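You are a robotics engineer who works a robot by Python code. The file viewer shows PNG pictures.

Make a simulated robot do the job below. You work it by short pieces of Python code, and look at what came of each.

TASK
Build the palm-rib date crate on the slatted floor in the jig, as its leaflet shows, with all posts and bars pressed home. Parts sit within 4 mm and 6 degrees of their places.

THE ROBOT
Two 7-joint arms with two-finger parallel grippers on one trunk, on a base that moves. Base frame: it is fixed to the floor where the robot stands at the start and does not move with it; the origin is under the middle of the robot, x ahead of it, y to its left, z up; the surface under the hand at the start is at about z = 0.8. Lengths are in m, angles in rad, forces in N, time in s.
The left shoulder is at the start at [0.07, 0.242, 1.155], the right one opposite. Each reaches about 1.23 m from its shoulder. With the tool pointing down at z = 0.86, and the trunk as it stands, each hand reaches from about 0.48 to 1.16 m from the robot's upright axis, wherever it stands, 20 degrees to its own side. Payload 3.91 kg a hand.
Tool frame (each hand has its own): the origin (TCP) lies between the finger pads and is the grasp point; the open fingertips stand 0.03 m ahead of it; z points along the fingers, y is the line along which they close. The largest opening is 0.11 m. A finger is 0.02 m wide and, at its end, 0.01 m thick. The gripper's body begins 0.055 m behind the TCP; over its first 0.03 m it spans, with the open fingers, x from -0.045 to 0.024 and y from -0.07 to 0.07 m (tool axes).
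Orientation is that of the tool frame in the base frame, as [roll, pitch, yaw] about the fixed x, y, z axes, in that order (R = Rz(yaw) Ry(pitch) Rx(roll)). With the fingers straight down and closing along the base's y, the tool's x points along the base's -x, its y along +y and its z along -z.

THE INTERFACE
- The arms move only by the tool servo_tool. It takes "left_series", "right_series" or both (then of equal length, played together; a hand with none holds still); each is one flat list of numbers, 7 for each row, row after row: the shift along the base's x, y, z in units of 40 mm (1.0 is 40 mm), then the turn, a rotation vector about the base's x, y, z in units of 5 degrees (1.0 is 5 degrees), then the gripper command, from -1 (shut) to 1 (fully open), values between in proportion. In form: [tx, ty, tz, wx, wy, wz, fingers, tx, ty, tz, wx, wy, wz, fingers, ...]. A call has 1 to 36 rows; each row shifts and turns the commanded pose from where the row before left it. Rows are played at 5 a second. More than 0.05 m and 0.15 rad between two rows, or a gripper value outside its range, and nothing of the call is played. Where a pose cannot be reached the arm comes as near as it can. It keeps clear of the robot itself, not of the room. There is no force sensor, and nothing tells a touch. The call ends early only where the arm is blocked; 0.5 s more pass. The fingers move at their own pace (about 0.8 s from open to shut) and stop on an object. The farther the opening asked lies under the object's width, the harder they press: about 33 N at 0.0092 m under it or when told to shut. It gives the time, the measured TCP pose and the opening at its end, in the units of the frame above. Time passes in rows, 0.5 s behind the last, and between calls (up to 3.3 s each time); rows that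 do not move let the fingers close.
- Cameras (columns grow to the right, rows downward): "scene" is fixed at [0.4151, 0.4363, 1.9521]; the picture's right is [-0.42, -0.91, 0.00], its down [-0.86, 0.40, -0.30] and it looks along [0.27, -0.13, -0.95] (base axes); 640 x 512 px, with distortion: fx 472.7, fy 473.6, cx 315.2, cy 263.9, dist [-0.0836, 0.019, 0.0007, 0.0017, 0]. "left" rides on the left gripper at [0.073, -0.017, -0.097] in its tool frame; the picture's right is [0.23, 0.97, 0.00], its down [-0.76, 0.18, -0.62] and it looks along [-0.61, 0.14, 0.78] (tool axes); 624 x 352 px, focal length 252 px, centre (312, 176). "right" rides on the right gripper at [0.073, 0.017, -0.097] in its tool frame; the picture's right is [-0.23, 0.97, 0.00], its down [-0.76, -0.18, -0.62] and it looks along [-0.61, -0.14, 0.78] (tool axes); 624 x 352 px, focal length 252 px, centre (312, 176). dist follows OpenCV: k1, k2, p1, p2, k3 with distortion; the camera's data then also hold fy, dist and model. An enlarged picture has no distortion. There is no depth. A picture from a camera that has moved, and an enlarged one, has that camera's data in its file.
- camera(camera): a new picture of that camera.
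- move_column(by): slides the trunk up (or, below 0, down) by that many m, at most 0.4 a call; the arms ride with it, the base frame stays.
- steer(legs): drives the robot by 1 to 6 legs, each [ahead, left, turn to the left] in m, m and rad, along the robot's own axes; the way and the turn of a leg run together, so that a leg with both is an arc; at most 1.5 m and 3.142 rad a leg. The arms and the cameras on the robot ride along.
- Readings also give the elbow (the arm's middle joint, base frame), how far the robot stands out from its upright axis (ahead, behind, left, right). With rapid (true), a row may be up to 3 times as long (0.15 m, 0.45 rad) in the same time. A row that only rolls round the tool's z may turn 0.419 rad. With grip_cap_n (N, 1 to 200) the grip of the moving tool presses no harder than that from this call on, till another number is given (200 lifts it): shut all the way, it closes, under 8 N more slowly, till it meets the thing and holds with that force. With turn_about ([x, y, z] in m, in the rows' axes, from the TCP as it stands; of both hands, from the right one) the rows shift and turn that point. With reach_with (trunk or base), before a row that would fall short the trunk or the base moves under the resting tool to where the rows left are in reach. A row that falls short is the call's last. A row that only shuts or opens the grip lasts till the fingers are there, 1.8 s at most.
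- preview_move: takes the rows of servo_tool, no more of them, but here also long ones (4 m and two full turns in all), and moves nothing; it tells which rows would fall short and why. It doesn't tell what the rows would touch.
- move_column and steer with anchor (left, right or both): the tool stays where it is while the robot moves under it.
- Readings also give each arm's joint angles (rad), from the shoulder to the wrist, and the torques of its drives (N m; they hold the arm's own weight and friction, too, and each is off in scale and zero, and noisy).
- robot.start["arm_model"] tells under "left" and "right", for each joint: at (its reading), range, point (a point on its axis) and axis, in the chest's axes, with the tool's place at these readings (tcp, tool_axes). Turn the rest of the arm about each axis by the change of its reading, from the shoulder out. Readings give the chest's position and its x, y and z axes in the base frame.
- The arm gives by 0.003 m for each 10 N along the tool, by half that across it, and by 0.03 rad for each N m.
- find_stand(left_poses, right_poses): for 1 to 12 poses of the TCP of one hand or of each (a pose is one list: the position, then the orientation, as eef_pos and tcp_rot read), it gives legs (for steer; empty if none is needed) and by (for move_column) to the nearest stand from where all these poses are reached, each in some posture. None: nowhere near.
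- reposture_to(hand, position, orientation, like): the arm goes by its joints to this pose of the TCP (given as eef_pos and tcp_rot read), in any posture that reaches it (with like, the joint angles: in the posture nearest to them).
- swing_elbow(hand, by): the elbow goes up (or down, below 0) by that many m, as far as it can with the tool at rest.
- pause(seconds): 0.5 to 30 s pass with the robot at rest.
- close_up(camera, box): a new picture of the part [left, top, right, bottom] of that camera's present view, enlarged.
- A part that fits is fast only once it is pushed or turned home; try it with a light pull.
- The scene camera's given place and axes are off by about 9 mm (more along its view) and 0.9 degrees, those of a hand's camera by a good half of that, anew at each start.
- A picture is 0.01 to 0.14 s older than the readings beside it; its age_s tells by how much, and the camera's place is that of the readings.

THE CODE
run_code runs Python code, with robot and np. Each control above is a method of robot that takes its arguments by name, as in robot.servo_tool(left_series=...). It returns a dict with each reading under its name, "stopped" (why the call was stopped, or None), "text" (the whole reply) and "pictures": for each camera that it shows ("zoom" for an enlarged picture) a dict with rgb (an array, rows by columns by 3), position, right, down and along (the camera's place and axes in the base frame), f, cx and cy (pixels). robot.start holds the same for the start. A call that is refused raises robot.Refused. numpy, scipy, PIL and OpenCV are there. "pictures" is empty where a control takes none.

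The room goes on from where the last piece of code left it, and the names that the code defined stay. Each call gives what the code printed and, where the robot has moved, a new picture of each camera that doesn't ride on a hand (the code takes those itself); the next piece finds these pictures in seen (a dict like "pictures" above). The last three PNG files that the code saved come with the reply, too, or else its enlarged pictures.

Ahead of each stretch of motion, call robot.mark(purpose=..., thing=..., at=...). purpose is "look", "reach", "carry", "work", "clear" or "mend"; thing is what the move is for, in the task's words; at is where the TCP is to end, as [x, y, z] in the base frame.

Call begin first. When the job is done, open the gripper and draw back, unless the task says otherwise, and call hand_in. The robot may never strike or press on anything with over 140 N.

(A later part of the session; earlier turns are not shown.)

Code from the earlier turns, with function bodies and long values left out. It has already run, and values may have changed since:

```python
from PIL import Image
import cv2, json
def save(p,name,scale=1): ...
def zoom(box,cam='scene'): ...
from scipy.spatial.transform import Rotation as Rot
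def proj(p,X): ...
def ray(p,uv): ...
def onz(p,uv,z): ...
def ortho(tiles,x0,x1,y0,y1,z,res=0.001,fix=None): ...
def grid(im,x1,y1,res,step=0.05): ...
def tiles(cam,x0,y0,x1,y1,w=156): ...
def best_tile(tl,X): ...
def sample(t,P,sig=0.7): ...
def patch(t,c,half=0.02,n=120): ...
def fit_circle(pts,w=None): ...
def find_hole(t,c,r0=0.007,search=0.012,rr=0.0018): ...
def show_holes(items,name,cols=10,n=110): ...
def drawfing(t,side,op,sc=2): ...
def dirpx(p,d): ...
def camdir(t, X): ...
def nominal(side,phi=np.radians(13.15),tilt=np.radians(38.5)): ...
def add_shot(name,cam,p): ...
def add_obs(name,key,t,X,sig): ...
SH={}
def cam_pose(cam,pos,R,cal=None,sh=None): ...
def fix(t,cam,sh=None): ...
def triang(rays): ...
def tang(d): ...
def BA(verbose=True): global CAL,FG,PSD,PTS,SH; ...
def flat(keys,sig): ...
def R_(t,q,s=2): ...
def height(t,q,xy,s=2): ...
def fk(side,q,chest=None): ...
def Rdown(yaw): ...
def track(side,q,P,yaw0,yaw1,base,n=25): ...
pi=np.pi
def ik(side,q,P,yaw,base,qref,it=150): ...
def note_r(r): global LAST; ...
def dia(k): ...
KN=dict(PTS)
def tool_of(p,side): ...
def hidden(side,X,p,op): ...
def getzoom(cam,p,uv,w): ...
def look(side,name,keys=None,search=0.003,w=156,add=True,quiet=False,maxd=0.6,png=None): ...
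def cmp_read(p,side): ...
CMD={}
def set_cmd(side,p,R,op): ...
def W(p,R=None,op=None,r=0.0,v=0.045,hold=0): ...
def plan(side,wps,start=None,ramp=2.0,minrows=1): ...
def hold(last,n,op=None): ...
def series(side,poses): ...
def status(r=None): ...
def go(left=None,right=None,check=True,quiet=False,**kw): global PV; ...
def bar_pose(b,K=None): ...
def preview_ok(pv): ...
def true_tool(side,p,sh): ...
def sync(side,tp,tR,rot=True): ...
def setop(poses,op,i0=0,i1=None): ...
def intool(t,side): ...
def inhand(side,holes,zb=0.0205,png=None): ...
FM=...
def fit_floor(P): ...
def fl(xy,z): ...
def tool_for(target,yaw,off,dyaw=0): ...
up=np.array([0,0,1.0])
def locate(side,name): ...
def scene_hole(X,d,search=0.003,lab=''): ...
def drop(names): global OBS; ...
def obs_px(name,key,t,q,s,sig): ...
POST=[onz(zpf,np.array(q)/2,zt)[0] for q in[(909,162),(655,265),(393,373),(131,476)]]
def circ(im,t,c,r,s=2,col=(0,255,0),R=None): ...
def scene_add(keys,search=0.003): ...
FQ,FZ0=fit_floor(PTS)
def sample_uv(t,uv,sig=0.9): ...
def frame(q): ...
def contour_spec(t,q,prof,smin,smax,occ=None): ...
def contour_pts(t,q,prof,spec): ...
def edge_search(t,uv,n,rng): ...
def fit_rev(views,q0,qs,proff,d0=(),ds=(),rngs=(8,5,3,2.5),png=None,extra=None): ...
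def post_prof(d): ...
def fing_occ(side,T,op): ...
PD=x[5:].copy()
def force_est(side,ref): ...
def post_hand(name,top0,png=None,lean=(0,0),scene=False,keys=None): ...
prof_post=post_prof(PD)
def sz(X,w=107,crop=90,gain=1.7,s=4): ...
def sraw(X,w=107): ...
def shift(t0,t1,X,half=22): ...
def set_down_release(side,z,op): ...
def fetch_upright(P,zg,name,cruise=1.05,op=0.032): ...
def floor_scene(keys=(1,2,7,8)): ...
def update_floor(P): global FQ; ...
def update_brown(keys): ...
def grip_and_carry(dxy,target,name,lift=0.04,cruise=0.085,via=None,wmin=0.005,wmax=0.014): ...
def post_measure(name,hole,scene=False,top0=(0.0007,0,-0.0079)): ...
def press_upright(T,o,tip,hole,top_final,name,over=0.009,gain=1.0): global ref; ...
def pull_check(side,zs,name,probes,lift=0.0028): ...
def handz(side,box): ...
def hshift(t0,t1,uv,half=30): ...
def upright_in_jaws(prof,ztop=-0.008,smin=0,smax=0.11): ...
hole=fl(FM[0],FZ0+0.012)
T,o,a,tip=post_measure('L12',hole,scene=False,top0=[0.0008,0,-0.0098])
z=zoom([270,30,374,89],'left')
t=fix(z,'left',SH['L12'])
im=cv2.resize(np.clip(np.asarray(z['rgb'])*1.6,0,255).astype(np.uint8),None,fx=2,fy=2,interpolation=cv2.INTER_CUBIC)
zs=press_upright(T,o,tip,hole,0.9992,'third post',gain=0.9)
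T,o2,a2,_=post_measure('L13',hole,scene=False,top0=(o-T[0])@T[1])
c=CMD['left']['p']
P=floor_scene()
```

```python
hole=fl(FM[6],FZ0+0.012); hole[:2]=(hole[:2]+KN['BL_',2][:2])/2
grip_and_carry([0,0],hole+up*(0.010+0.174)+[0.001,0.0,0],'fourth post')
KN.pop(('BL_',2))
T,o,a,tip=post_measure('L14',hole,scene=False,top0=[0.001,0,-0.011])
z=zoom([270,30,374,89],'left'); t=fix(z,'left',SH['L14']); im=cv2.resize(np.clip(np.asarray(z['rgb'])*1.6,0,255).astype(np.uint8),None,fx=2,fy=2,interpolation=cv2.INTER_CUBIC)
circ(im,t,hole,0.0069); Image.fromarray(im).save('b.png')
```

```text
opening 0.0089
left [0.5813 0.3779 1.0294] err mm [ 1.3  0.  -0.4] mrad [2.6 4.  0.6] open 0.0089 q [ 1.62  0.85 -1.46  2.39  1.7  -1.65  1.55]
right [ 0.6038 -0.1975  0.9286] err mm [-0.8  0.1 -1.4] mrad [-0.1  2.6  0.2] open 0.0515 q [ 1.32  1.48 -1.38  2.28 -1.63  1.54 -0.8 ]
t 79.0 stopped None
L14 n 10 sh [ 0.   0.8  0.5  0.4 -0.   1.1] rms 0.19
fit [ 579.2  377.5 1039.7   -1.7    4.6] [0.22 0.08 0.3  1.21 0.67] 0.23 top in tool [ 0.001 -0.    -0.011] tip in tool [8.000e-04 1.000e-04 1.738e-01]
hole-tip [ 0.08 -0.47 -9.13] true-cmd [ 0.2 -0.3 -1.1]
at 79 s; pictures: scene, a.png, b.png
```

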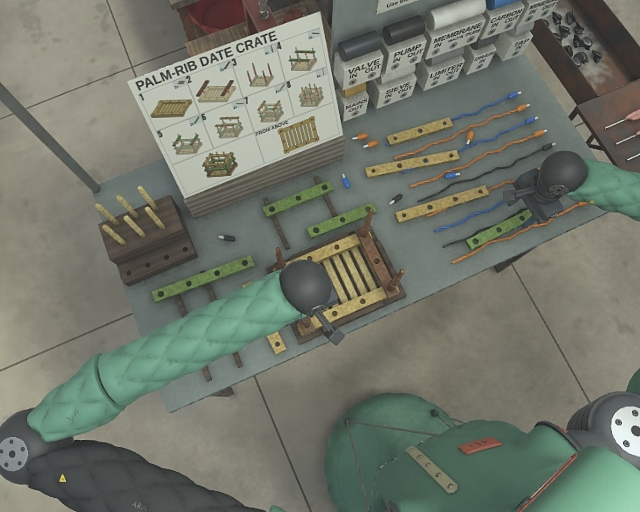

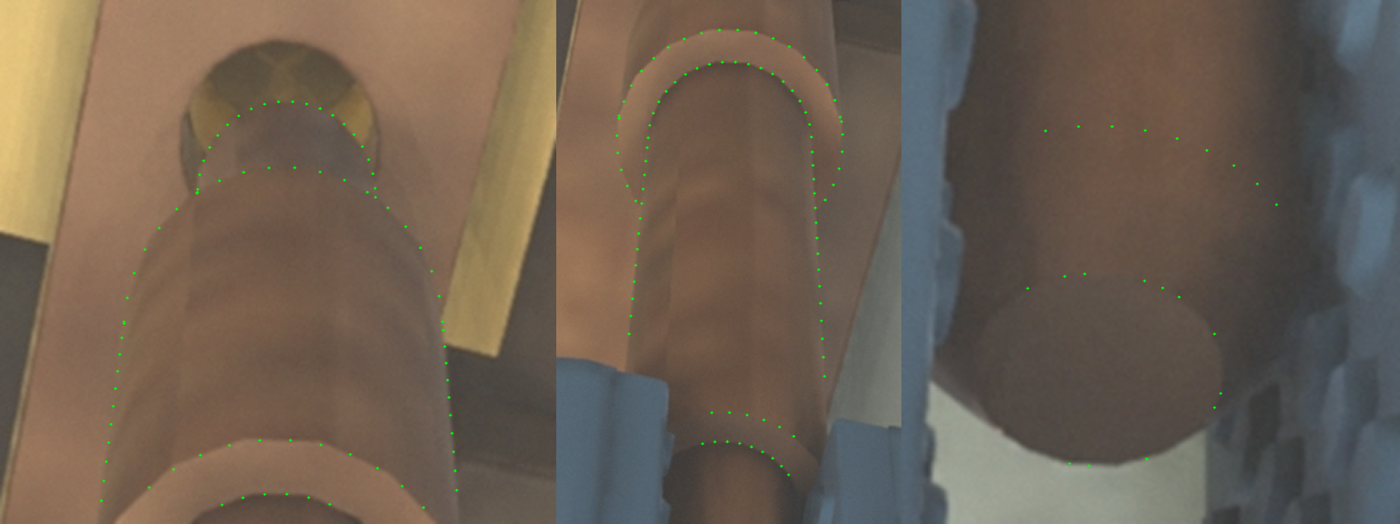

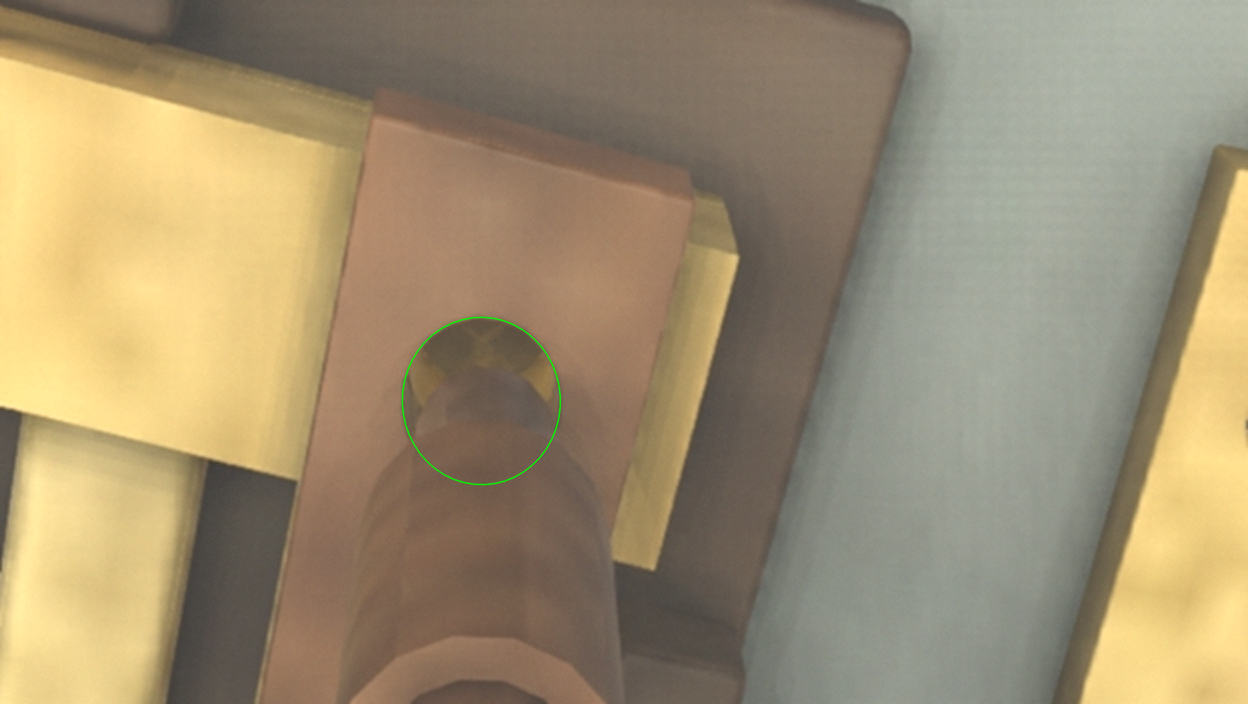

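```python
zs=press_upright(T,o,tip,hole,0.9992,'fourth post',gain=0.8)
assert abs(LAST['left_eef_pos'][2]-zs)<0.0025
T,o2,a2,_=post_measure('L15',hole,scene=False,top0=(o-T[0])@T[1])
pull_check('left',zs,'fourth post',[KN['F',2],KN['F',8],KN['BR_',1]],lift=0.0042)
```

```text
left [0.5793 0.3779 0.9882] err mm [-0.8  0.4  9. ] mrad [-0.6 -0.   2.6] open 0.0089 q [ 1.56  0.86 -1.49  2.4   1.61 -1.62  1.54]
right [ 0.6034 -0.1978  0.9283] err mm [-1.2 -0.2 -1.7] mrad [-0.1  2.6  0.2] open 0.0515 q [ 1.32  1.48 -1.38  2.28 -1.63  1.54 -0.8 ]
t 81.1 stopped None
F [ -2.    1.7 -23.8] z-seat mm 0.0
L15 n 9 sh [-0.4  0.2  1.2 -2.3  0.5 -0.2] rms 0.33
fit [5.783e+02 3.777e+02 9.999e+02 2.000e-01 5.000e-01] [0.24 0.08 0.29 1.36 0.65] 0.24 top in tool [ 0.0011  0.     -0.011 ] tip in tool [ 9.000e-04 -1.000e-04  1.738e-01]
hole-tip [6.100e-01 3.000e-02 3.065e+01] true-cmd [-0.7  0.3  9.7]
pull: z-seat mm 4.2 F [-1.6  3.6  4.7]
 rise at [0.727 0.229 0.834] (-2.91, array([-2.29,  1.86]))
 rise at [0.577 0.231 0.834] (-4.62, array([-1.99,  1.89]))
 rise at [0.651 0.158 0.846] (-3.52, array([-2.09,  1.99]))
at 82 s; pictures: scene, a.png, c.png
```

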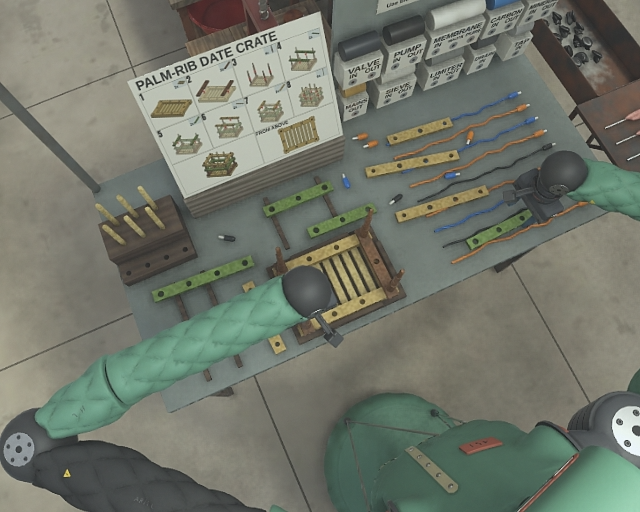

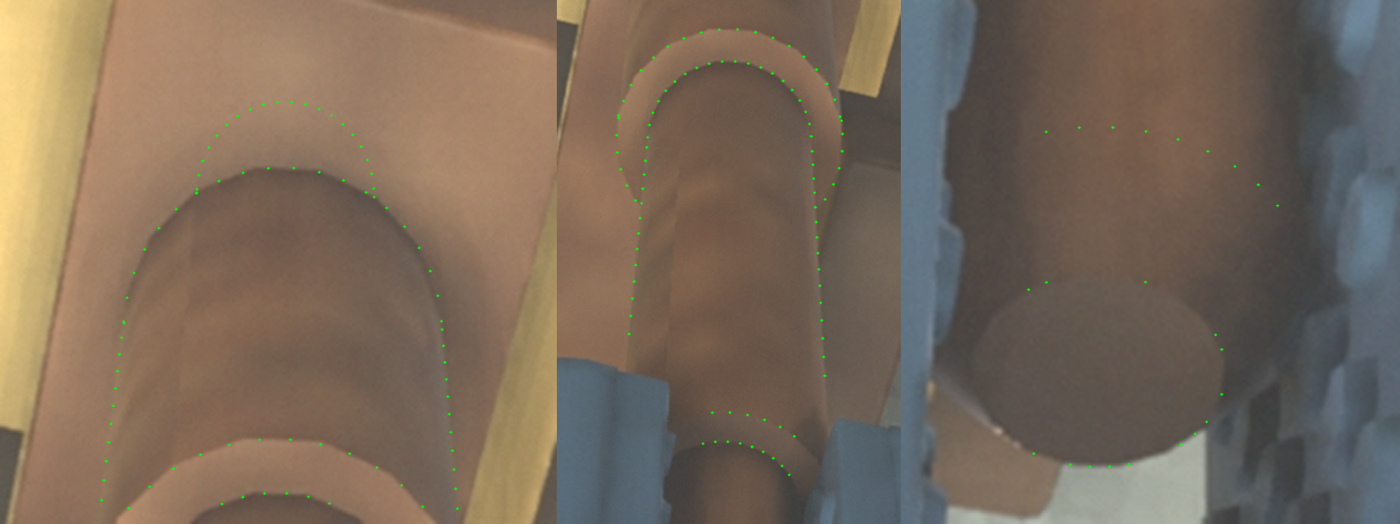

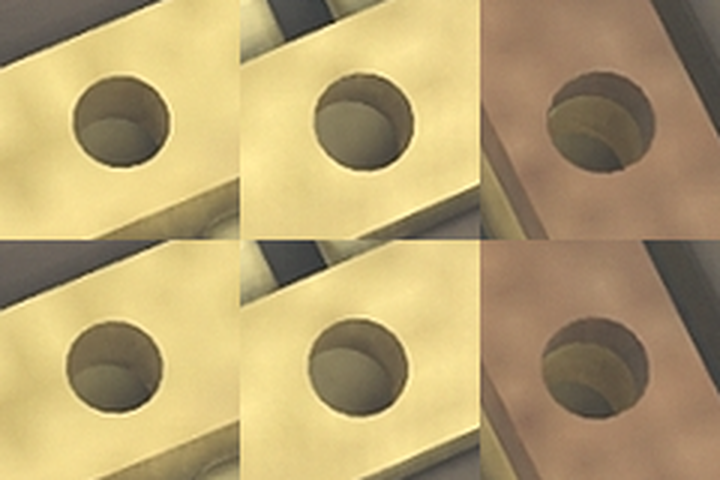

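```python
prev=np.asarray(Image.open('a.png').convert('RGB')).copy()
T,o3,a3,_=post_measure('L16',hole,scene=False,top0=[0.0011,0,-0.011])
now=np.asarray(Image.open('a.png').convert('RGB'))
h=min(prev.shape[0],now.shape[0]); Image.fromarray(np.hstack([prev[:h,:560],now[:h,:560]])).save('b.png'); drop(['L16'])
```

```text
L16 n 9 sh [ 1.  -0.6  0.8  1.5  2.6  0.7] rms 1.63
fit [ 578.8  377.  1004.2   -8.1   10.7] [0.25 0.1  0.32 1.41 0.8 ] 0.2 top in tool [ 0.001   0.     -0.0109] tip in tool [9.000e-04 1.000e-04 1.739e-01]
hole-tip [ 1.68 -1.16 26.34] true-cmd [-0.4 -0.3  0.9]
at 82 s; pictures: a.png, b.png
```

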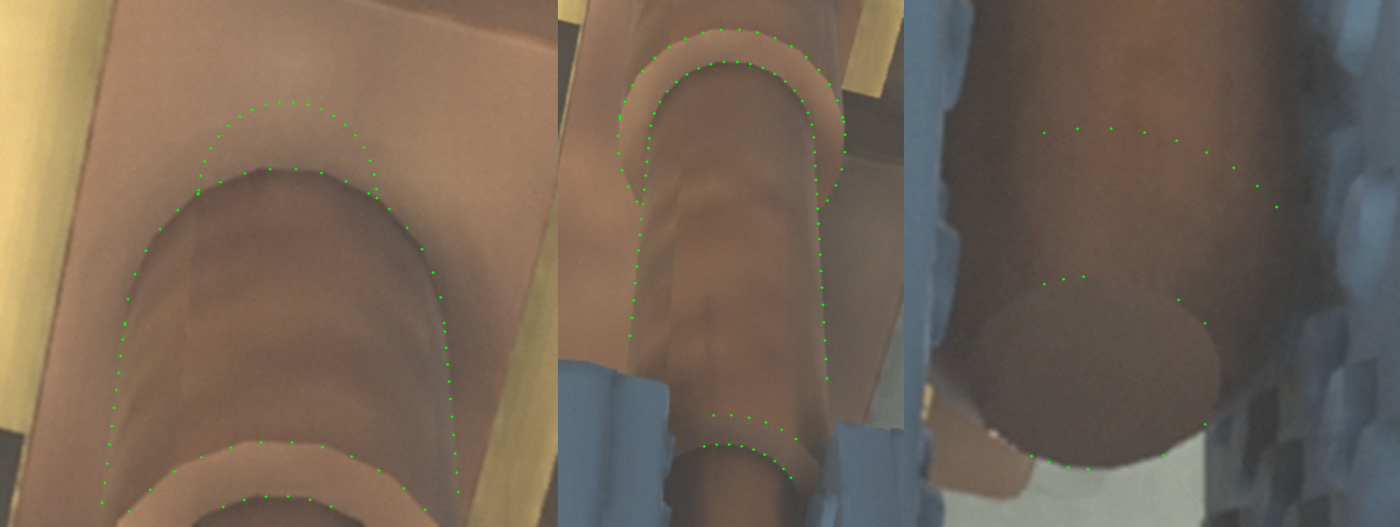

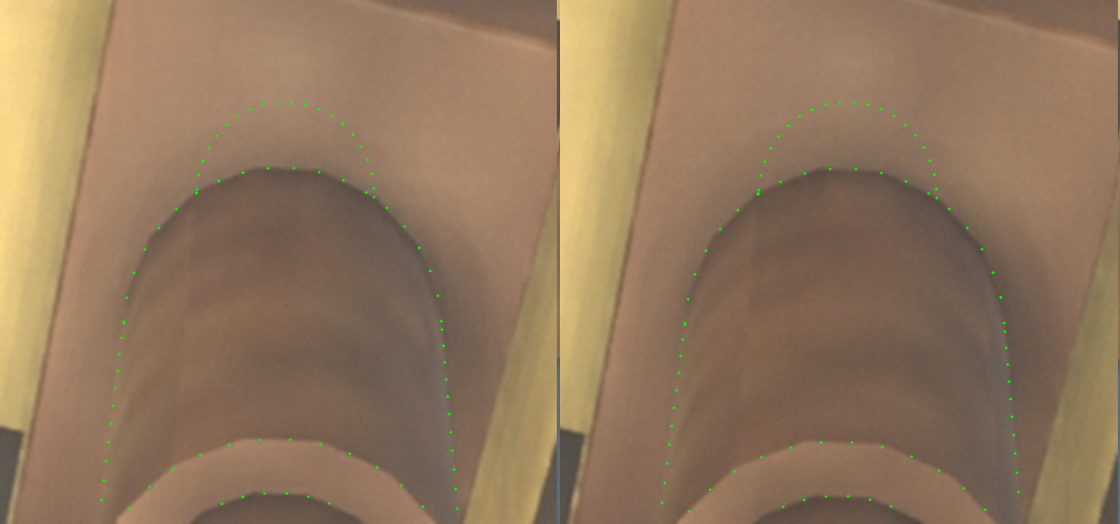

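```python
c=CMD['left']['p']
robot.mark(purpose='clear',thing='fourth post',at=[float(c[0]),float(c[1]),1.05])
go(left=set_down_release('left',zs-0.001,0.032),quiet=True); print(LAST['left_opening'])
cL,aL,_,_=bar_pose('GLL'); print(cL,aL)
p0=CMD['left']['p']; hl=np.r_[cL[:2],0.92]
pl=plan('left',[W([p0[0],p0[1],1.065],r=0.02,v=0.035),W([0.71,0.54,1.05],pi+0.8,0.045,r=0.06),W(hl,aL+pi,0.05,v=0.03)])
print(len(pl))
robot.mark(purpose='reach',thing='left green long bar',at=[float(cL[0]),float(cL[1]),0.841])
go(left=pl)
P=floor_scene(); update_floor(P); update_brown([('BL_',1),('BR_',1)])
pL,o=look('left','L17'); TL=locate('left','L17'); save(pL,'a.png',2)
pR,o=look('right','R7'); TR=locate('right','R7')
tr=[fix(t,'right',SH['R7']) for t in tiles('right',230,0,420,230,w=130)]
o_=ortho(tr,0.555,0.665,-0.33,-0.13,0.8025,res=0.0002); Image.fromarray(grid(np.clip(o_*1.4,0,255).astype(np.uint8),0.665,-0.13,0.0002,0.02)).save('b.png')
print(bar_pose('GLR'))
```

```text
0.0319
[0.7941976  0.56375752 0.82077366] 1.5157343701727755
16
left [0.7934 0.5644 0.9207] err mm [-0.8  0.6  0.7] mrad [-1.8  3.7  3.9] open 0.0492 q [ 1.51  1.03 -1.57  1.94  1.52 -1.53  2.43]
right [ 0.6036 -0.1975  0.9286] err mm [-1.   0.1 -1.4] mrad [-0.1  2.6  0.2] open 0.0515 q [ 1.34  1.48 -1.4   2.28 -1.63  1.54 -0.8 ]
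t 87.5 stopped None
1 [-0.59  0.8   0.  ]
2 [-0.35  0.81  0.  ]
7 [-0.6   0.64  0.  ]
8 [-0.49  0.44  0.  ]
floor [ 0.6521  0.2678 -0.0087] res 0.00011 z 0.8338
('BL_', 1) [0.25 0.26 0.  ]
('BR_', 1) [-0.55  0.67  0.  ]
L17 GLL0(-0.6,-1.7) GLL1(-0.5,-1.4) GLL2(-0.5,-1.0)
L17 n 3 sh [ 0.5  0.8  0.7  0.8 -0.3 -0.1] rms 0.14
R7 GLR1(-1.7,-0.8) GLR2(-1.6,-0.8) GLR3(-1.6,-0.8) YLN3(-1.6,-0.7)
R7 n 4 sh [ 1.5  0.7 -0.1  0.2 -0.8 -0.3] rms 0.16
(array([ 0.60361337, -0.21714098,  0.81168098]), np.float64(1.6022092250477895), np.float64(-0.0007750945355979189), np.float64(0.21985101516097671))
at 88 s; pictures: scene, a.png, b.png
```

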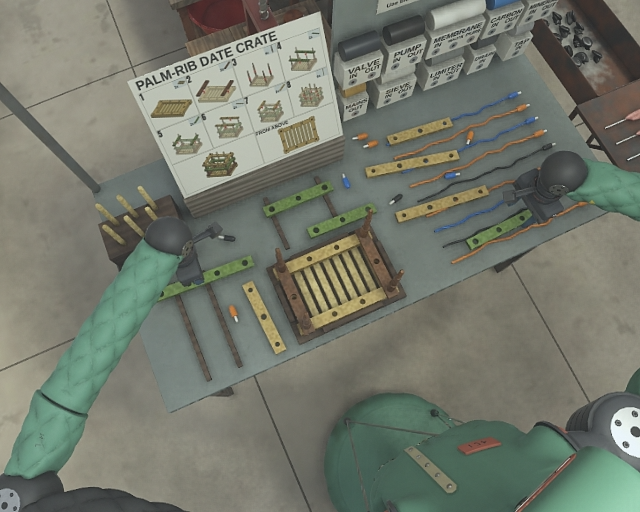

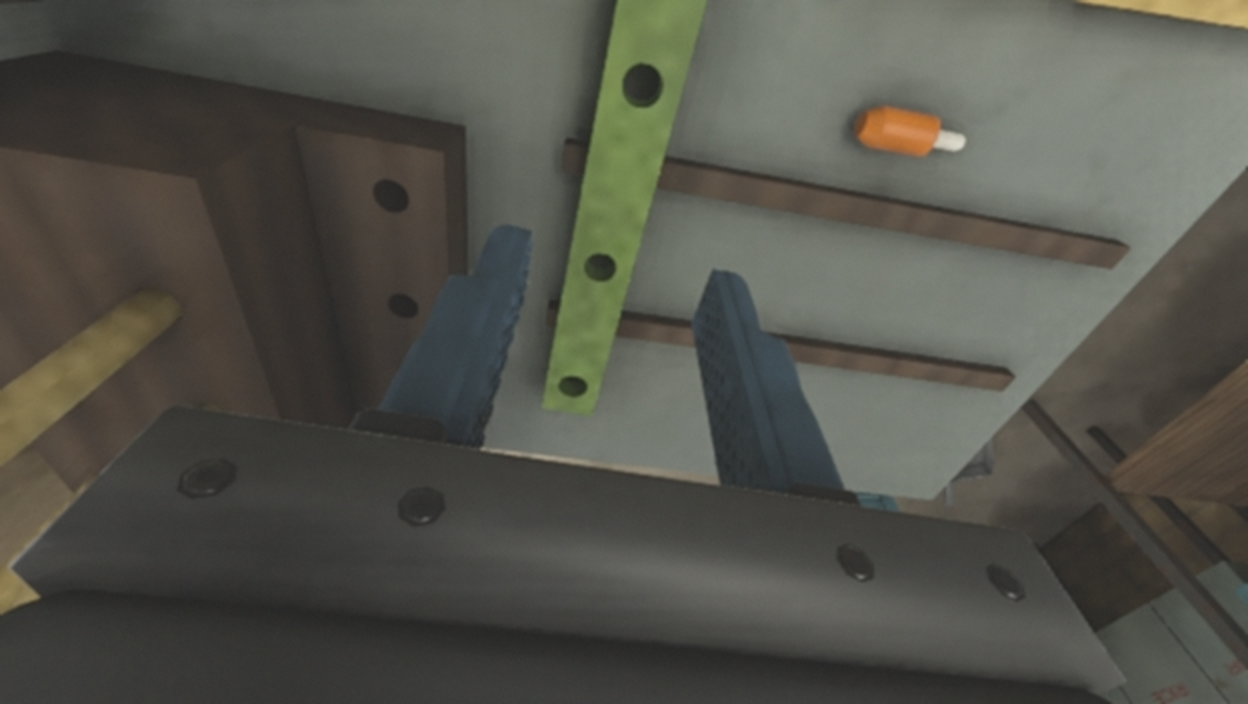

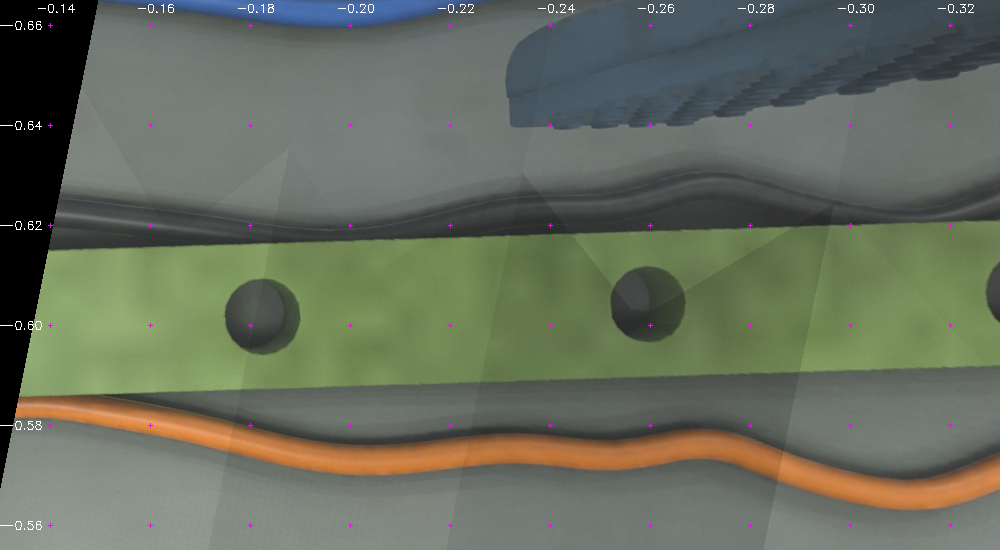

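```python
PI_={'FL':0,'FR':3,'NL':6,'NR':9}; PP={}
def posts_scene(names=PI_,smax=0.153,png='a.png',ztop=0.9992):
    ims=[]
    for n in names:
        X=fl(FM[PI_[n]],ztop); t=fix(sraw(X-up*0.08),'scene')
        x,sd,e=fit_rev([(t,0,smax,None)],np.r_[X,0,0],[0.003,0.003,0.00005,0.02 if smax>0.1 else 0.0005,0.02 if smax>0.1 else 0.0005],lambda d:prof_post,png='tmp.png',rngs=(6,4,3,2))
        PP[n]=x; o,a,_,_=frame(x); print(n,'top-nominal',((o-X)*1000).round(2),'sh2',((o+a*PD[0]-X)[:2]*1000).round(2),'base',((o+a*PD[2]-X)[:2]*1000).round(2),round(e,2)); im=Image.open('tmp.png'); ims.append(np.asarray(im.resize((int(im.width*400/im.height),400))))
    import os; os.remove('tmp.png'); Image.fromarray(np.hstack(ims)).save(png)
posts_scene()
sync('left',*TL,rot=False); sync('right',*TR,rot=False)
cR,aR,_,_=bar_pose('GLR')
gl=np.r_[cL[:2],0.8412]; gr=np.r_[cR[:2],0.8347]
pl=plan('left',[W(gl+up*0.03,aL+pi,r=0.02,v=0.03),W(gl,v=0.02)])
pr=plan('right',[W(gr+up*0.03,aR,0.046,r=0.02,v=0.03),W(gr,v=0.02)])
robot.mark(purpose='reach',thing='both green long bars',at=[float(x) for x in gl])
n=max(len(pl),len(pr)); pl+=hold(pl[-1],n-len(pl)); pr+=hold(pr[-1],n-len(pr))
go(left=pl+hold(pl[-1],1)+hold(pl[-1],1,0.0),right=pr+hold(pr[-1],1)+hold(pr[-1],1,0.0))
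QL=inhand('left',[(0.037,0.0145),(-0.037,0.0145)],png='b.png')
QR=inhand('right',[(0.037,0.0145),(-0.037,0.0145)],zb=0.023,png='c.png')
```

```text
FL top-nominal [ 0.43 -0.24 -0.  ] sh2 [ 0.33 -0.18] base [ 0.09 -0.01] 0.14
FR top-nominal [ 0.45 -0.51  0.  ] sh2 [ 0.34 -0.39] base [ 0.06 -0.08] 0.15
NL top-nominal [ 0.23 -0.23  0.  ] sh2 [ 0.17 -0.18] base [ 0.02 -0.05] 0.17
NR top-nominal [ 0.23 -0.52 -0.  ] sh2 [ 0.17 -0.41] base [ 0.01 -0.12] 0.11
left true-cmd [ 0.1 -0.2  2.2] [0.5 1.5 2.2]
right true-cmd [-1.7  0.2 -1.5] [-0.5  2.6  1. ]
left [0.7947 0.5642 0.838 ] err mm [ 0.5  0.4 -3.2] mrad [0.3 5.6 3.9] open 0.0269 q [ 1.42  1.01 -1.61  1.91  1.44 -1.44  2.43]
right [ 0.605  -0.2147  0.8344] err mm [ 1.4  2.4 -0.3] mrad [-1.   0.6 -0.2] open 0.0269 q [ 1.2   1.48 -1.47  2.23 -1.76  1.38 -0.84]
t 90.4 stopped None
left holes [([0.0361, 0.0003, 0.0205], 14.68, 0.11), ([-0.039, 0.0002, 0.0205], 14.73, 0.07)]
 scaled [[0.0367, 0.0001, 0.0188], [-0.0373, -0.0, 0.0188]] dia [np.float64(14.46), np.float64(14.51)] yaw 0.0012
right holes [([0.0352, 0.0, 0.023], 14.59, 0.07), ([-0.039, -0.0, 0.023], 14.55, 0.08)]
 scaled [[0.0353, 0.0, 0.0227], [-0.0387, 0.0, 0.0227]] dia [np.float64(14.54), np.float64(14.51)] yaw 0.0003
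at 90 s; pictures: scene, a.png, b.png, c.png
```

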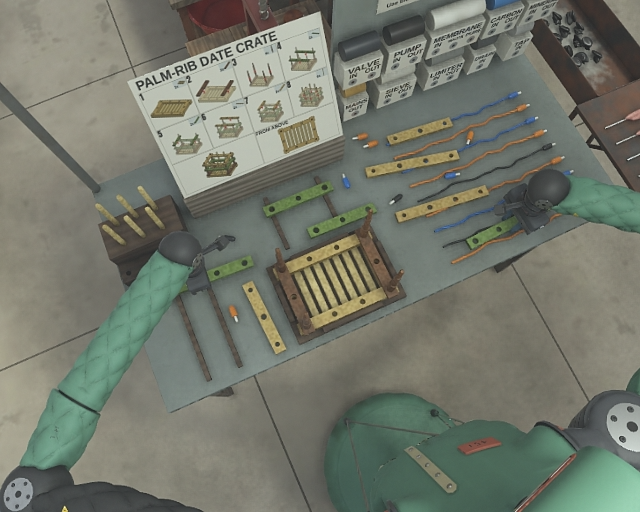

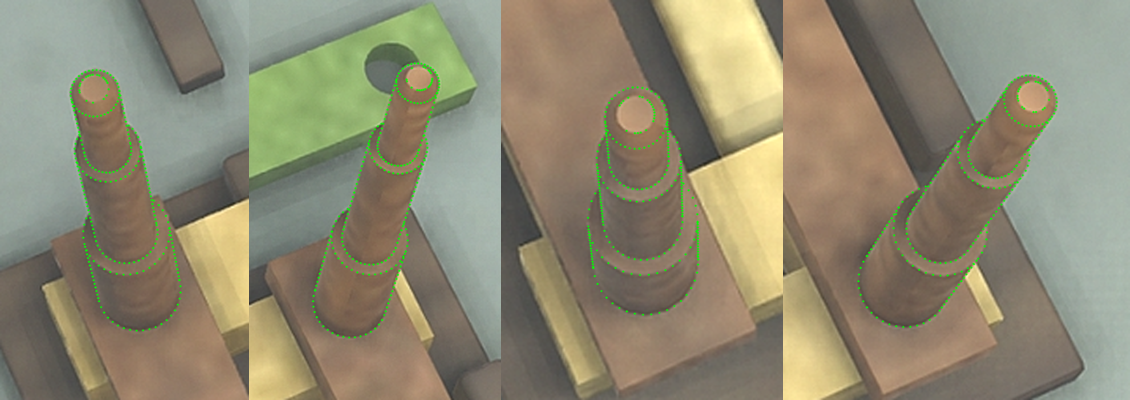

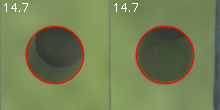

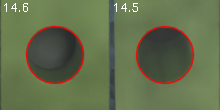

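```python
CMD['left']['p'][2]-=0.0016
ZTOP=1.0003; ZS2=ZTOP-PD[0]; ZS1=ZTOP-PD[1]
def hand_of(Q,mid=None):
    c=(Q[0]+Q[1])/2 if mid is None else Q[mid]; d=Q[0]-Q[1]; return dict(c=c,dy=np.arctan2(d[1],d[0]))
HB={'left':hand_of(QL),'right':hand_of(QR)}
def bar_target(side,xy,ztop,yaw):
    return tool_for(fl(xy,ztop),FQ[2]+yaw,HB[side]['c'],HB[side]['dy'])
for k in [k for k in KN if k[0] in('GLL','GLR')]: KN.pop(k)
tp,tR=bar_target('left',[0.075,0],ZTOP+0.012+0.007,3*pi/2)
p0=CMD['left']['p']
pl=plan('left',[W(p0+up*0.03,v=0.025),W([0.78,0.555,1.075],r=0.05,v=0.04),W(tp+up*0.03,tR,r=0.028),W(tp,v=0.02)])
ok=all((q['p'][2]-0.031>ZTOP+0.005) or (q['p'][1]-0.132>0.39) or q['p'][0]-0.02>0.745 for q in pl); print(len(pl),ok); assert ok
robot.mark(purpose='carry',thing='left green long bar',at=[float(tp[0]),float(tp[1]),float(ZS1+0.031)])
go(left=pl)
def bar_err(side,name,xy,yaw,half,dia_end,scene=True,png='b.png',keys=None):
    p,o=look(side,name,keys=keys); T=locate(side,name); c=T[0]+T[1]@HB[side]['c']; ax=T[1]@np.array([np.cos(HB[side]['dy']),np.sin(HB[side]['dy']),0])
    u=np.array([np.cos(FQ[2]+yaw),np.sin(FQ[2]+yaw),0]); items=[]; E=[];ES=[]
    for sg in(1,-1):
        Xh=c+sg*half*ax; Xp=fl(xy,Xh[2])+sg*half*u; E.append(Xh-Xp); s=''
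        if scene:
            t,cc,r,e=scene_hole(Xh,dia_end,0.002); items.append(('%.1f'%(r*2000),t,cc,r)); good=e<0.0002 and abs(2*r-dia_end)<0.0005; ES.append(cc-Xp if good else None)
            s='scene %s d %.1f e %.2f'%(((cc-Xp)[:2]*1000).round(2),r*2000,e*1000)
        print(' end',Xh.round(4),'hand-cam err',((Xh-Xp)[:2]*1000).round(2),s)
    if items: show_holes(items,png,cols=2,n=220)
    print(' true-cmd',((T[0]-CMD[side]['p'])*1000).round(1),(Rot.from_matrix(T[1]@CMD[side]['R'].T).as_rotvec()*1000).round(1))
    save(p,'a.png',2)
    return dict(T=T,E=E,ES=ES,u=u,half=half,ztop=c[2])
BE=bar_err('left','L18',[0.075,0],3*pi/2,0.11,0.016)
```

```text
16 True
left [0.7274 0.266  1.0388] err mm [ 0.3 -0.8  0.7] mrad [1.  1.6 1.3] open 0.0269 q [ 1.66  0.58 -1.51  2.    1.68 -1.64  3.  ]
right [ 0.6048 -0.2151  0.8343] err mm [ 1.2  2.  -0.4] mrad [-1.   0.6 -0.2] open 0.0269 q [ 1.16  1.48 -1.42  2.24 -1.76  1.39 -0.83]
t 94.0 stopped None
L18 F7(-1.1,-0.1) F8(-1.2,-0.2) GSF0(-1.1,-0.3) GSF1(-1.1,-0.1)
L18 n 4 sh [ 0.7  0.1 -0.1  0.5 -1.4 -0.2] rms 0.2
 end [0.7266 0.1566 1.0197] hand-cam err [ 0.47 -0.5 ] scene [ 0.45 -0.89] d 16.0 e 0.09
 end [0.7282 0.3766 1.0201] hand-cam err [ 0.13 -0.5 ] scene [ 0.27 -0.9 ] d 15.9 e 0.62
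 true-cmd [ 0.3 -0.5  0.6] [1.9 1.5 1.5]
at 94 s; pictures: scene, b.png, a.png
```

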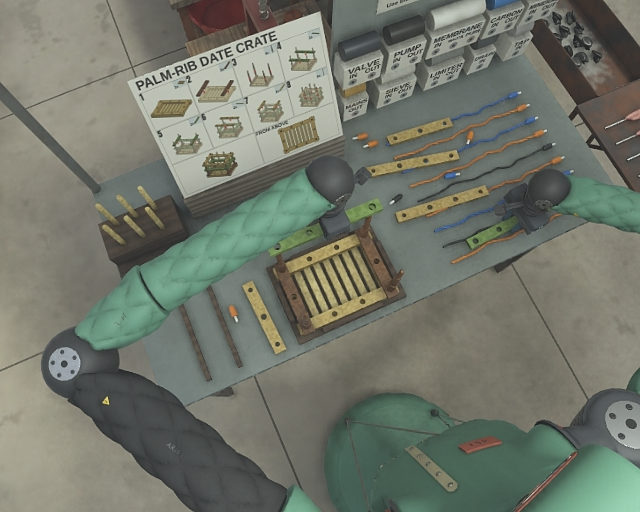

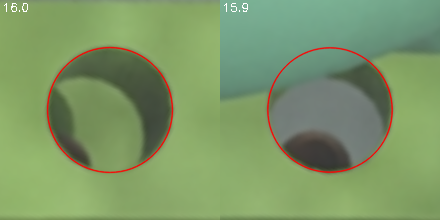

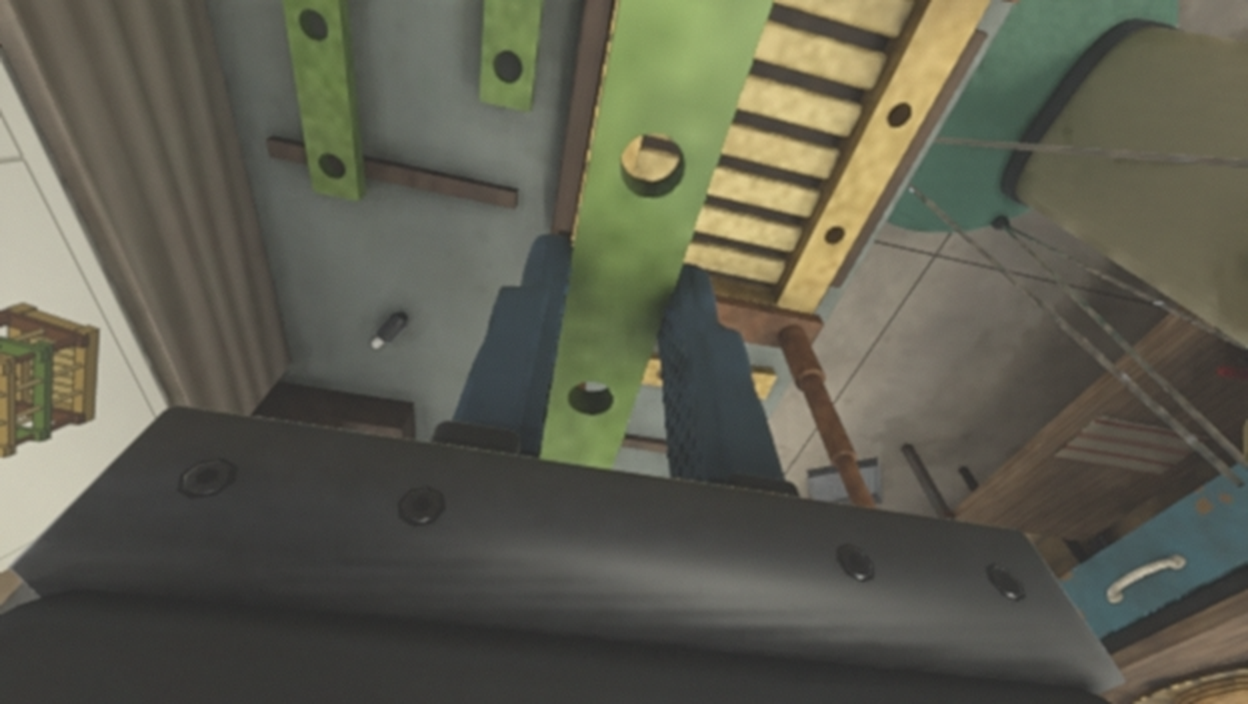

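```python
def bar_corr(side,BE,ztop,use_scene=0.5,gain=1.0):
    E=[e if (s is None) else e*(1-use_scene)+(s-[0.0001,-0.0002,0])*use_scene for e,s in zip(BE['E'],BE['ES'] or [None,None])]
    m=(E[0]+E[1])/2; n=np.cross(up,BE['u']); dy=((BE['E'][0]-BE['E'][1]) if (not BE['ES'] or any(s is None for s in BE['ES'])) else (E[0]-E[1]))@n/(2*BE['half'])
    c=CMD[side]; print('corr mm',(-m[:2]*1000).round(2),'yaw mrad',round(-dy*1000,1))
    return np.r_[c['p'][:2]-m[:2]*gain,c['p'][2]+ztop-BE['ztop']],Rot.from_rotvec([0,0,-dy*gain]).as_matrix()@c['R']
tp,tR=bar_corr('left',BE,ZS2+0.015)
pl=plan('left',[W(np.r_[tp[:2],CMD['left']['p'][2]-0.005],tR,v=0.008,r=0.003),W(tp,v=0.012)],ramp=1.5)
go(left=pl)
BE=bar_err('left','L19',[0.075,0],3*pi/2,0.11,0.016)
Image.fromarray(np.hstack([sz(fl(FM[i],ZS2+0.015),crop=45,s=6) for i in(0,3)])).save('c.png')
```

```text
corr mm [-0.27  0.55] yaw mrad -1.5
left [0.7258 0.2673 0.9912] err mm [-1.  -0.  -0.2] mrad [1.  1.6 2.8] open 0.0269 q [ 1.6   0.58 -1.54  2.01  1.61 -1.6   3.  ]
right [ 0.6051 -0.2148  0.8344] err mm [ 1.5  2.3 -0.3] mrad [-1.   0.6 -0.2] open 0.0269 q [ 1.16  1.48 -1.42  2.24 -1.76  1.39 -0.83]
t 95.4 stopped None
L19 F7(0.8,1.6) F8(0.8,1.8) GSF0(-0.1,1.2) GSF1(-0.3,1.5)
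L19 n 4 sh [-0.3 -1.6  0.8 -1.1 -0.2  0.8] rms 0.21
 end [0.7251 0.157  0.9723] hand-cam err [-1.07 -0.09] scene [-0.93 -0.09] d 16.0 e 0.13
 end [0.7267 0.377  0.9731] hand-cam err [-1.38 -0.08] scene [-3.93 -0.22] d 12.0 e 1.29
 true-cmd [-0.9 -0.7  0.1] [3.8 2.1 2.9]
at 95 s; pictures: scene, b.png, a.png, c.png
```

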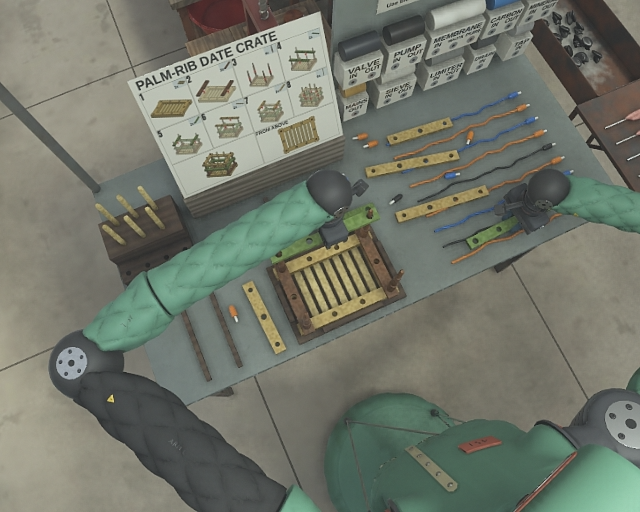

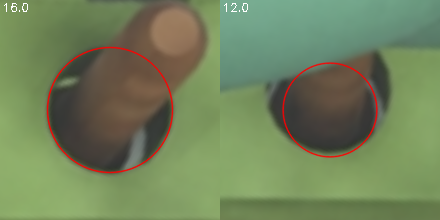

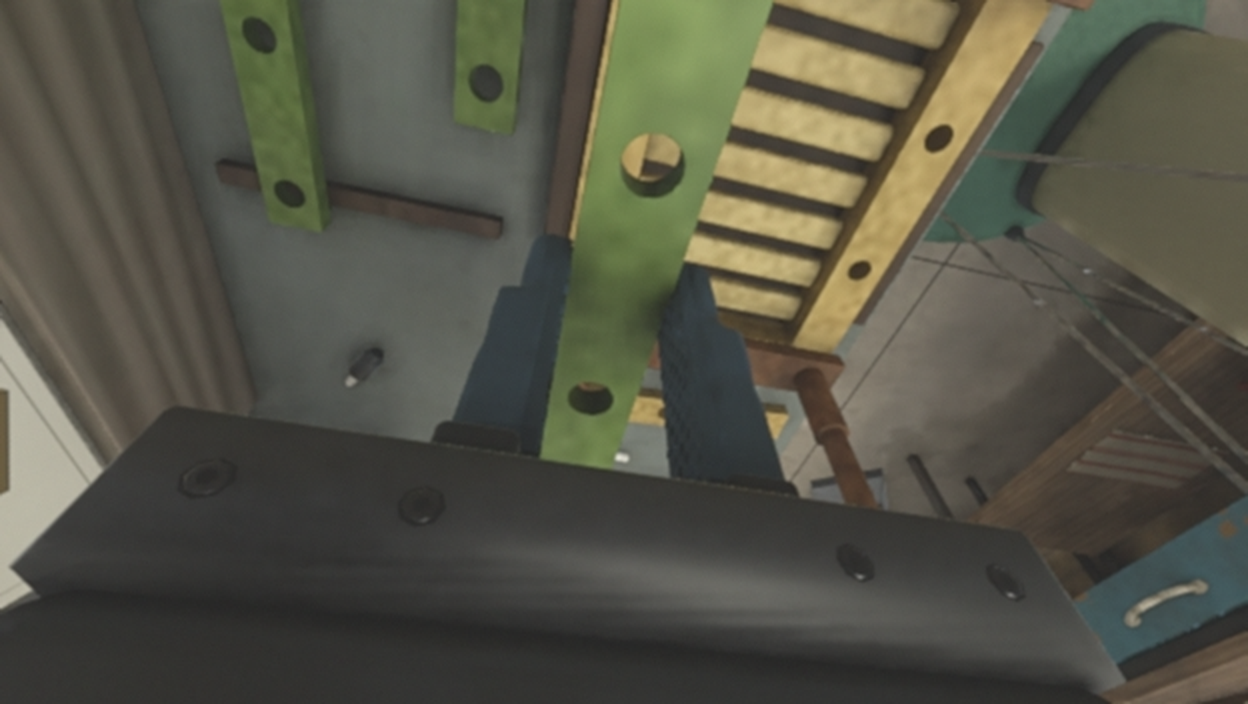

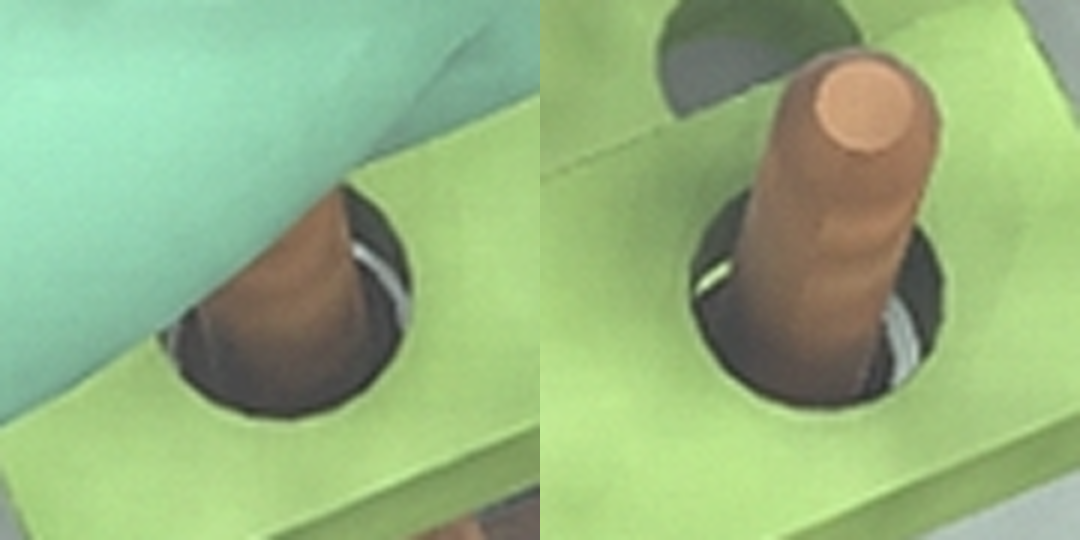

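```python
tp,tR=bar_corr('left',BE,ZS2+0.012-0.005,gain=0.9)
ref=LAST['left_joint torques']
pl=plan('left',[W(np.r_[tp[:2],CMD['left']['p'][2]-0.0005],tR,v=0.002),W(tp,v=0.004)],ramp=1.0)
go(left=pl); print('F',force_est('left',ref))
BE=bar_err('left','L20',[0.075,0],3*pi/2,0.11,0.016,png='c.png')
QL2=inhand('left',[(0.037,0.0145),(-0.037,0.0145)],zb=0.0188)
print('bar bottom below shoulder mm',(ZS2-(BE['ztop']-0.012))*1000)
Image.fromarray(np.hstack([sz(fl(FM[i],ZS2+0.007),crop=45,s=6) for i in(0,3)])).save('c.png')
```

```text
corr mm [1.22 0.04] yaw mrad -1.4
left [0.727  0.2671 0.9815] err mm [-0.9 -0.3 -2.3] mrad [1.  1.6 4. ] open 0.0269 q [ 1.59  0.58 -1.54  2.01  1.6  -1.6   3.  ]
right [ 0.605  -0.2148  0.8344] err mm [ 1.4  2.3 -0.3] mrad [-1.   0.6 -0.2] open 0.0269 q [ 1.16  1.48 -1.42  2.24 -1.76  1.39 -0.83]
t 96.6 stopped None
F [-0.6 -0.6 -2. ]
L20 F7(1.0,0.2) F8(1.0,0.4) GSF0(0.4,0.4) GSF1(0.3,0.6)
L20 n 4 sh [-0.5 -0.5  0.5 -0.4  0.7 -0.3] rms 0.16
 end [0.7263 0.1569 0.9647] hand-cam err [ 0.14 -0.18] scene [ 0.33 -0.27] d 16.0 e 0.14
 end [0.7279 0.3769 0.9653] hand-cam err [-0.15 -0.18] scene [-0.17 -0.24] d 15.9 e 0.93
 true-cmd [-0.8 -0.8 -0.1] [2.8 2.  4.1]
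left holes [([0.0384, 0.0042, 0.0188], 11.89, 1.24), ([-0.0373, -0.0, 0.0188], 14.5, 0.07)]
 scaled [[0.0391, 0.0037, 0.0162], [-0.0347, -0.0004, 0.0162]] dia [np.float64(11.61), np.float64(14.17)] yaw 0.0556
bar bottom below shoulder mm 5.195504229638548
at 97 s; pictures: scene, a.png, c.png
```

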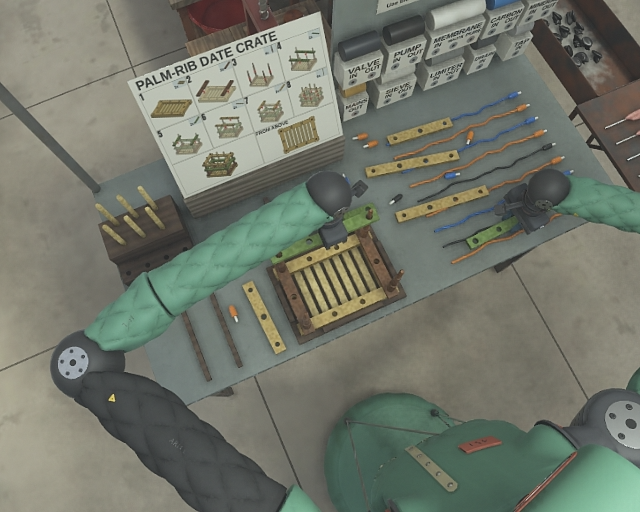

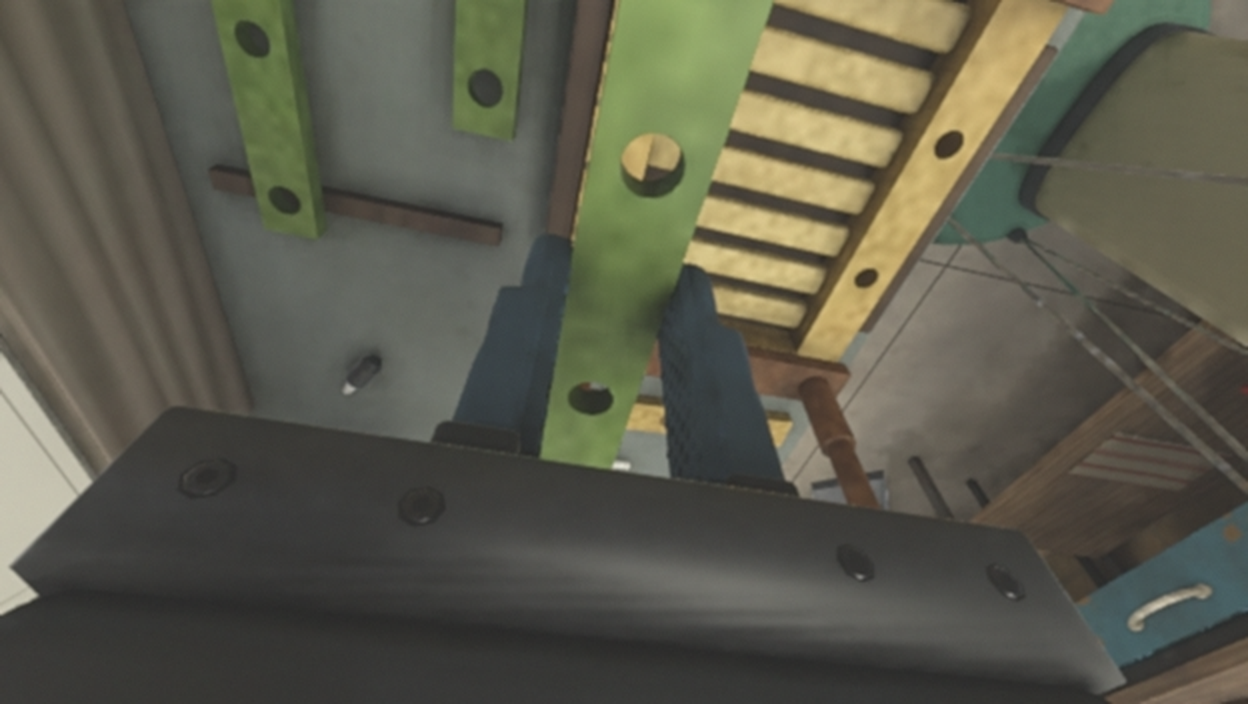

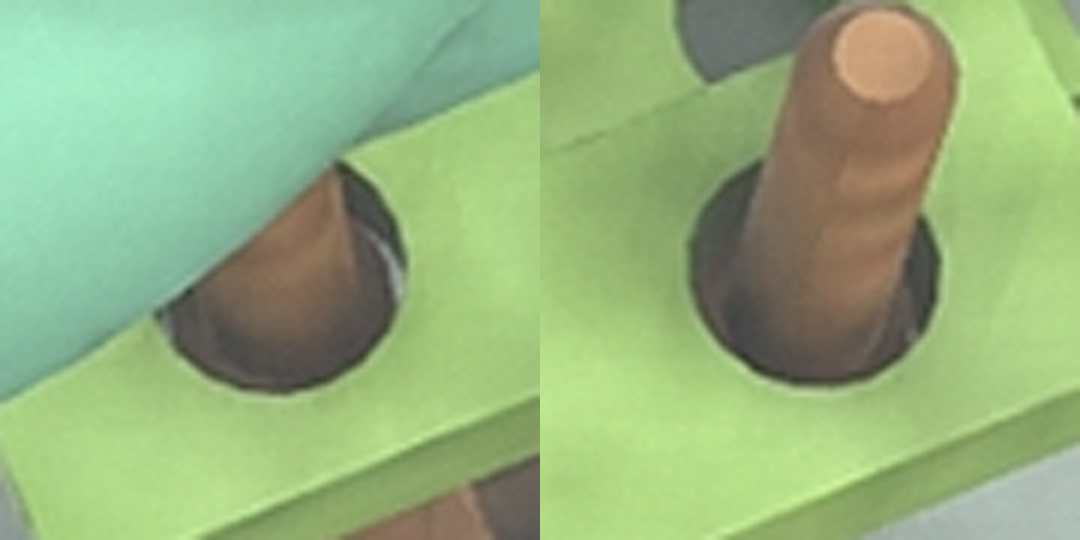

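```python
def press_bar(side,BE,ztop,name,over=0.007,dxy=(0,0),v=0.014):
    c=CMD[side]['p']; zs=c[2]+ztop-BE['ztop']; xy=c[:2]+dxy
    global ref; ref=LAST[side+'_joint torques']
    pl=plan(side,[W(np.r_[xy,zs+0.004],v=v),W(np.r_[xy,zs-over],v=0.005)],ramp=1.5)
    robot.mark(purpose='work',thing=name+': slide down and press home',at=[float(xy[0]),float(xy[1]),float(zs)])
    go(**{side:pl+hold(pl[-1],1)}); print('F',force_est(side,ref),'z-seat mm',round((LAST[side+'_eef_pos'][2]-zs)*1000,1)); return zs
zs=press_bar('left',BE,ZS1+0.012,'far green long bar',dxy=(0.0004,0.0002))
BE=bar_err('left','L21',[0.075,0],3*pi/2,0.11,0.016,png='c.png'); print('bar top above seat mm',(BE['ztop']-ZS1-0.012)*1000)
r_=inhand('left',[(-0.037,0.0145)],zb=0.0188)
def hand_pull(side,zs,name,boxes,lift=0.004):
    B=[zoom(b,side) for b in boxes]; c=CMD[side]['p']; z0=LAST[side+'_eef_pos'][2]
    pl=plan(side,[W([c[0],c[1],zs+lift],v=0.006)],ramp=1)
    robot.mark(purpose='work',thing=name+': light pull to check',at=[float(c[0]),float(c[1]),float(zs+lift)])
    go(**{side:pl+hold(pl[-1],1)},quiet=True); print('pull: rose mm',round((LAST[side+'_eef_pos'][2]-z0)*1000,1),'lag',round((CMD[side]['p'][2]-LAST[side+'_eef_pos'][2])*1000,1),'F',force_est(side,ref))
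    A=[zoom(b,side) for b in boxes]; rows=[]
    for b,a_ in zip(B,A):
        gb=np.asarray(b['rgb']).astype(float).mean(2); ga=np.asarray(a_['rgb']).astype(float).mean(2); ga*=gb.mean()/ga.mean()
        rows.append(np.hstack([np.clip(np.asarray(a_['rgb'])*1.5,0,255),np.clip(np.stack([gb,ga,ga],2)*1.6,0,255)]))
    Image.fromarray(np.vstack(rows).astype(np.uint8)).save('b.png'); return B,A
B_,A_=hand_pull('left',zs,'far green long bar',[[400,150,504,209]])
```

```text
left [0.7281 0.2683 0.9245] err mm [-0.2  0.7  5. ] mrad [0.  0.6 4. ] open 0.0269 q [ 1.53  0.58 -1.6   2.01  1.52 -1.54  2.99]
right [ 0.6047 -0.2147  0.8345] err mm [ 1.1  2.4 -0.2] mrad [-1.   0.6 -0.2] open 0.0269 q [ 1.14  1.48 -1.4   2.23 -1.77  1.39 -0.83]
t 98.5 stopped None
F [  0.3   1.7 -15.3] z-seat mm -2.0
L21 F7(0.0,0.7) F8(0.0,0.8) GSF0(-0.5,0.3) GSF1(-0.7,0.6)
L21 n 4 sh [ 0.2 -0.7  0.4 -0.5 -0.6  0.6] rms 0.15
 end [0.7261 0.1577 0.9066] hand-cam err [-0.03  0.61] scene [0.39 0.49] d 16.2 e 0.27
 end [0.7279 0.3777 0.9069] hand-cam err [-0.13  0.62] scene [-0.32  0.55] d 15.8 e 0.57
 true-cmd [-1.3 -0.2  6. ] [1.3 0.6 3.2]
bar top above seat mm -0.9248116717896944
left holes [([-0.0373, -0.0, 0.0188], 14.5, 0.05)]
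pull: rose mm 6.1 lag -0.1 F [-2.4  2.2  0.9]
at 99 s; pictures: scene, c.png, a.png, b.png
```

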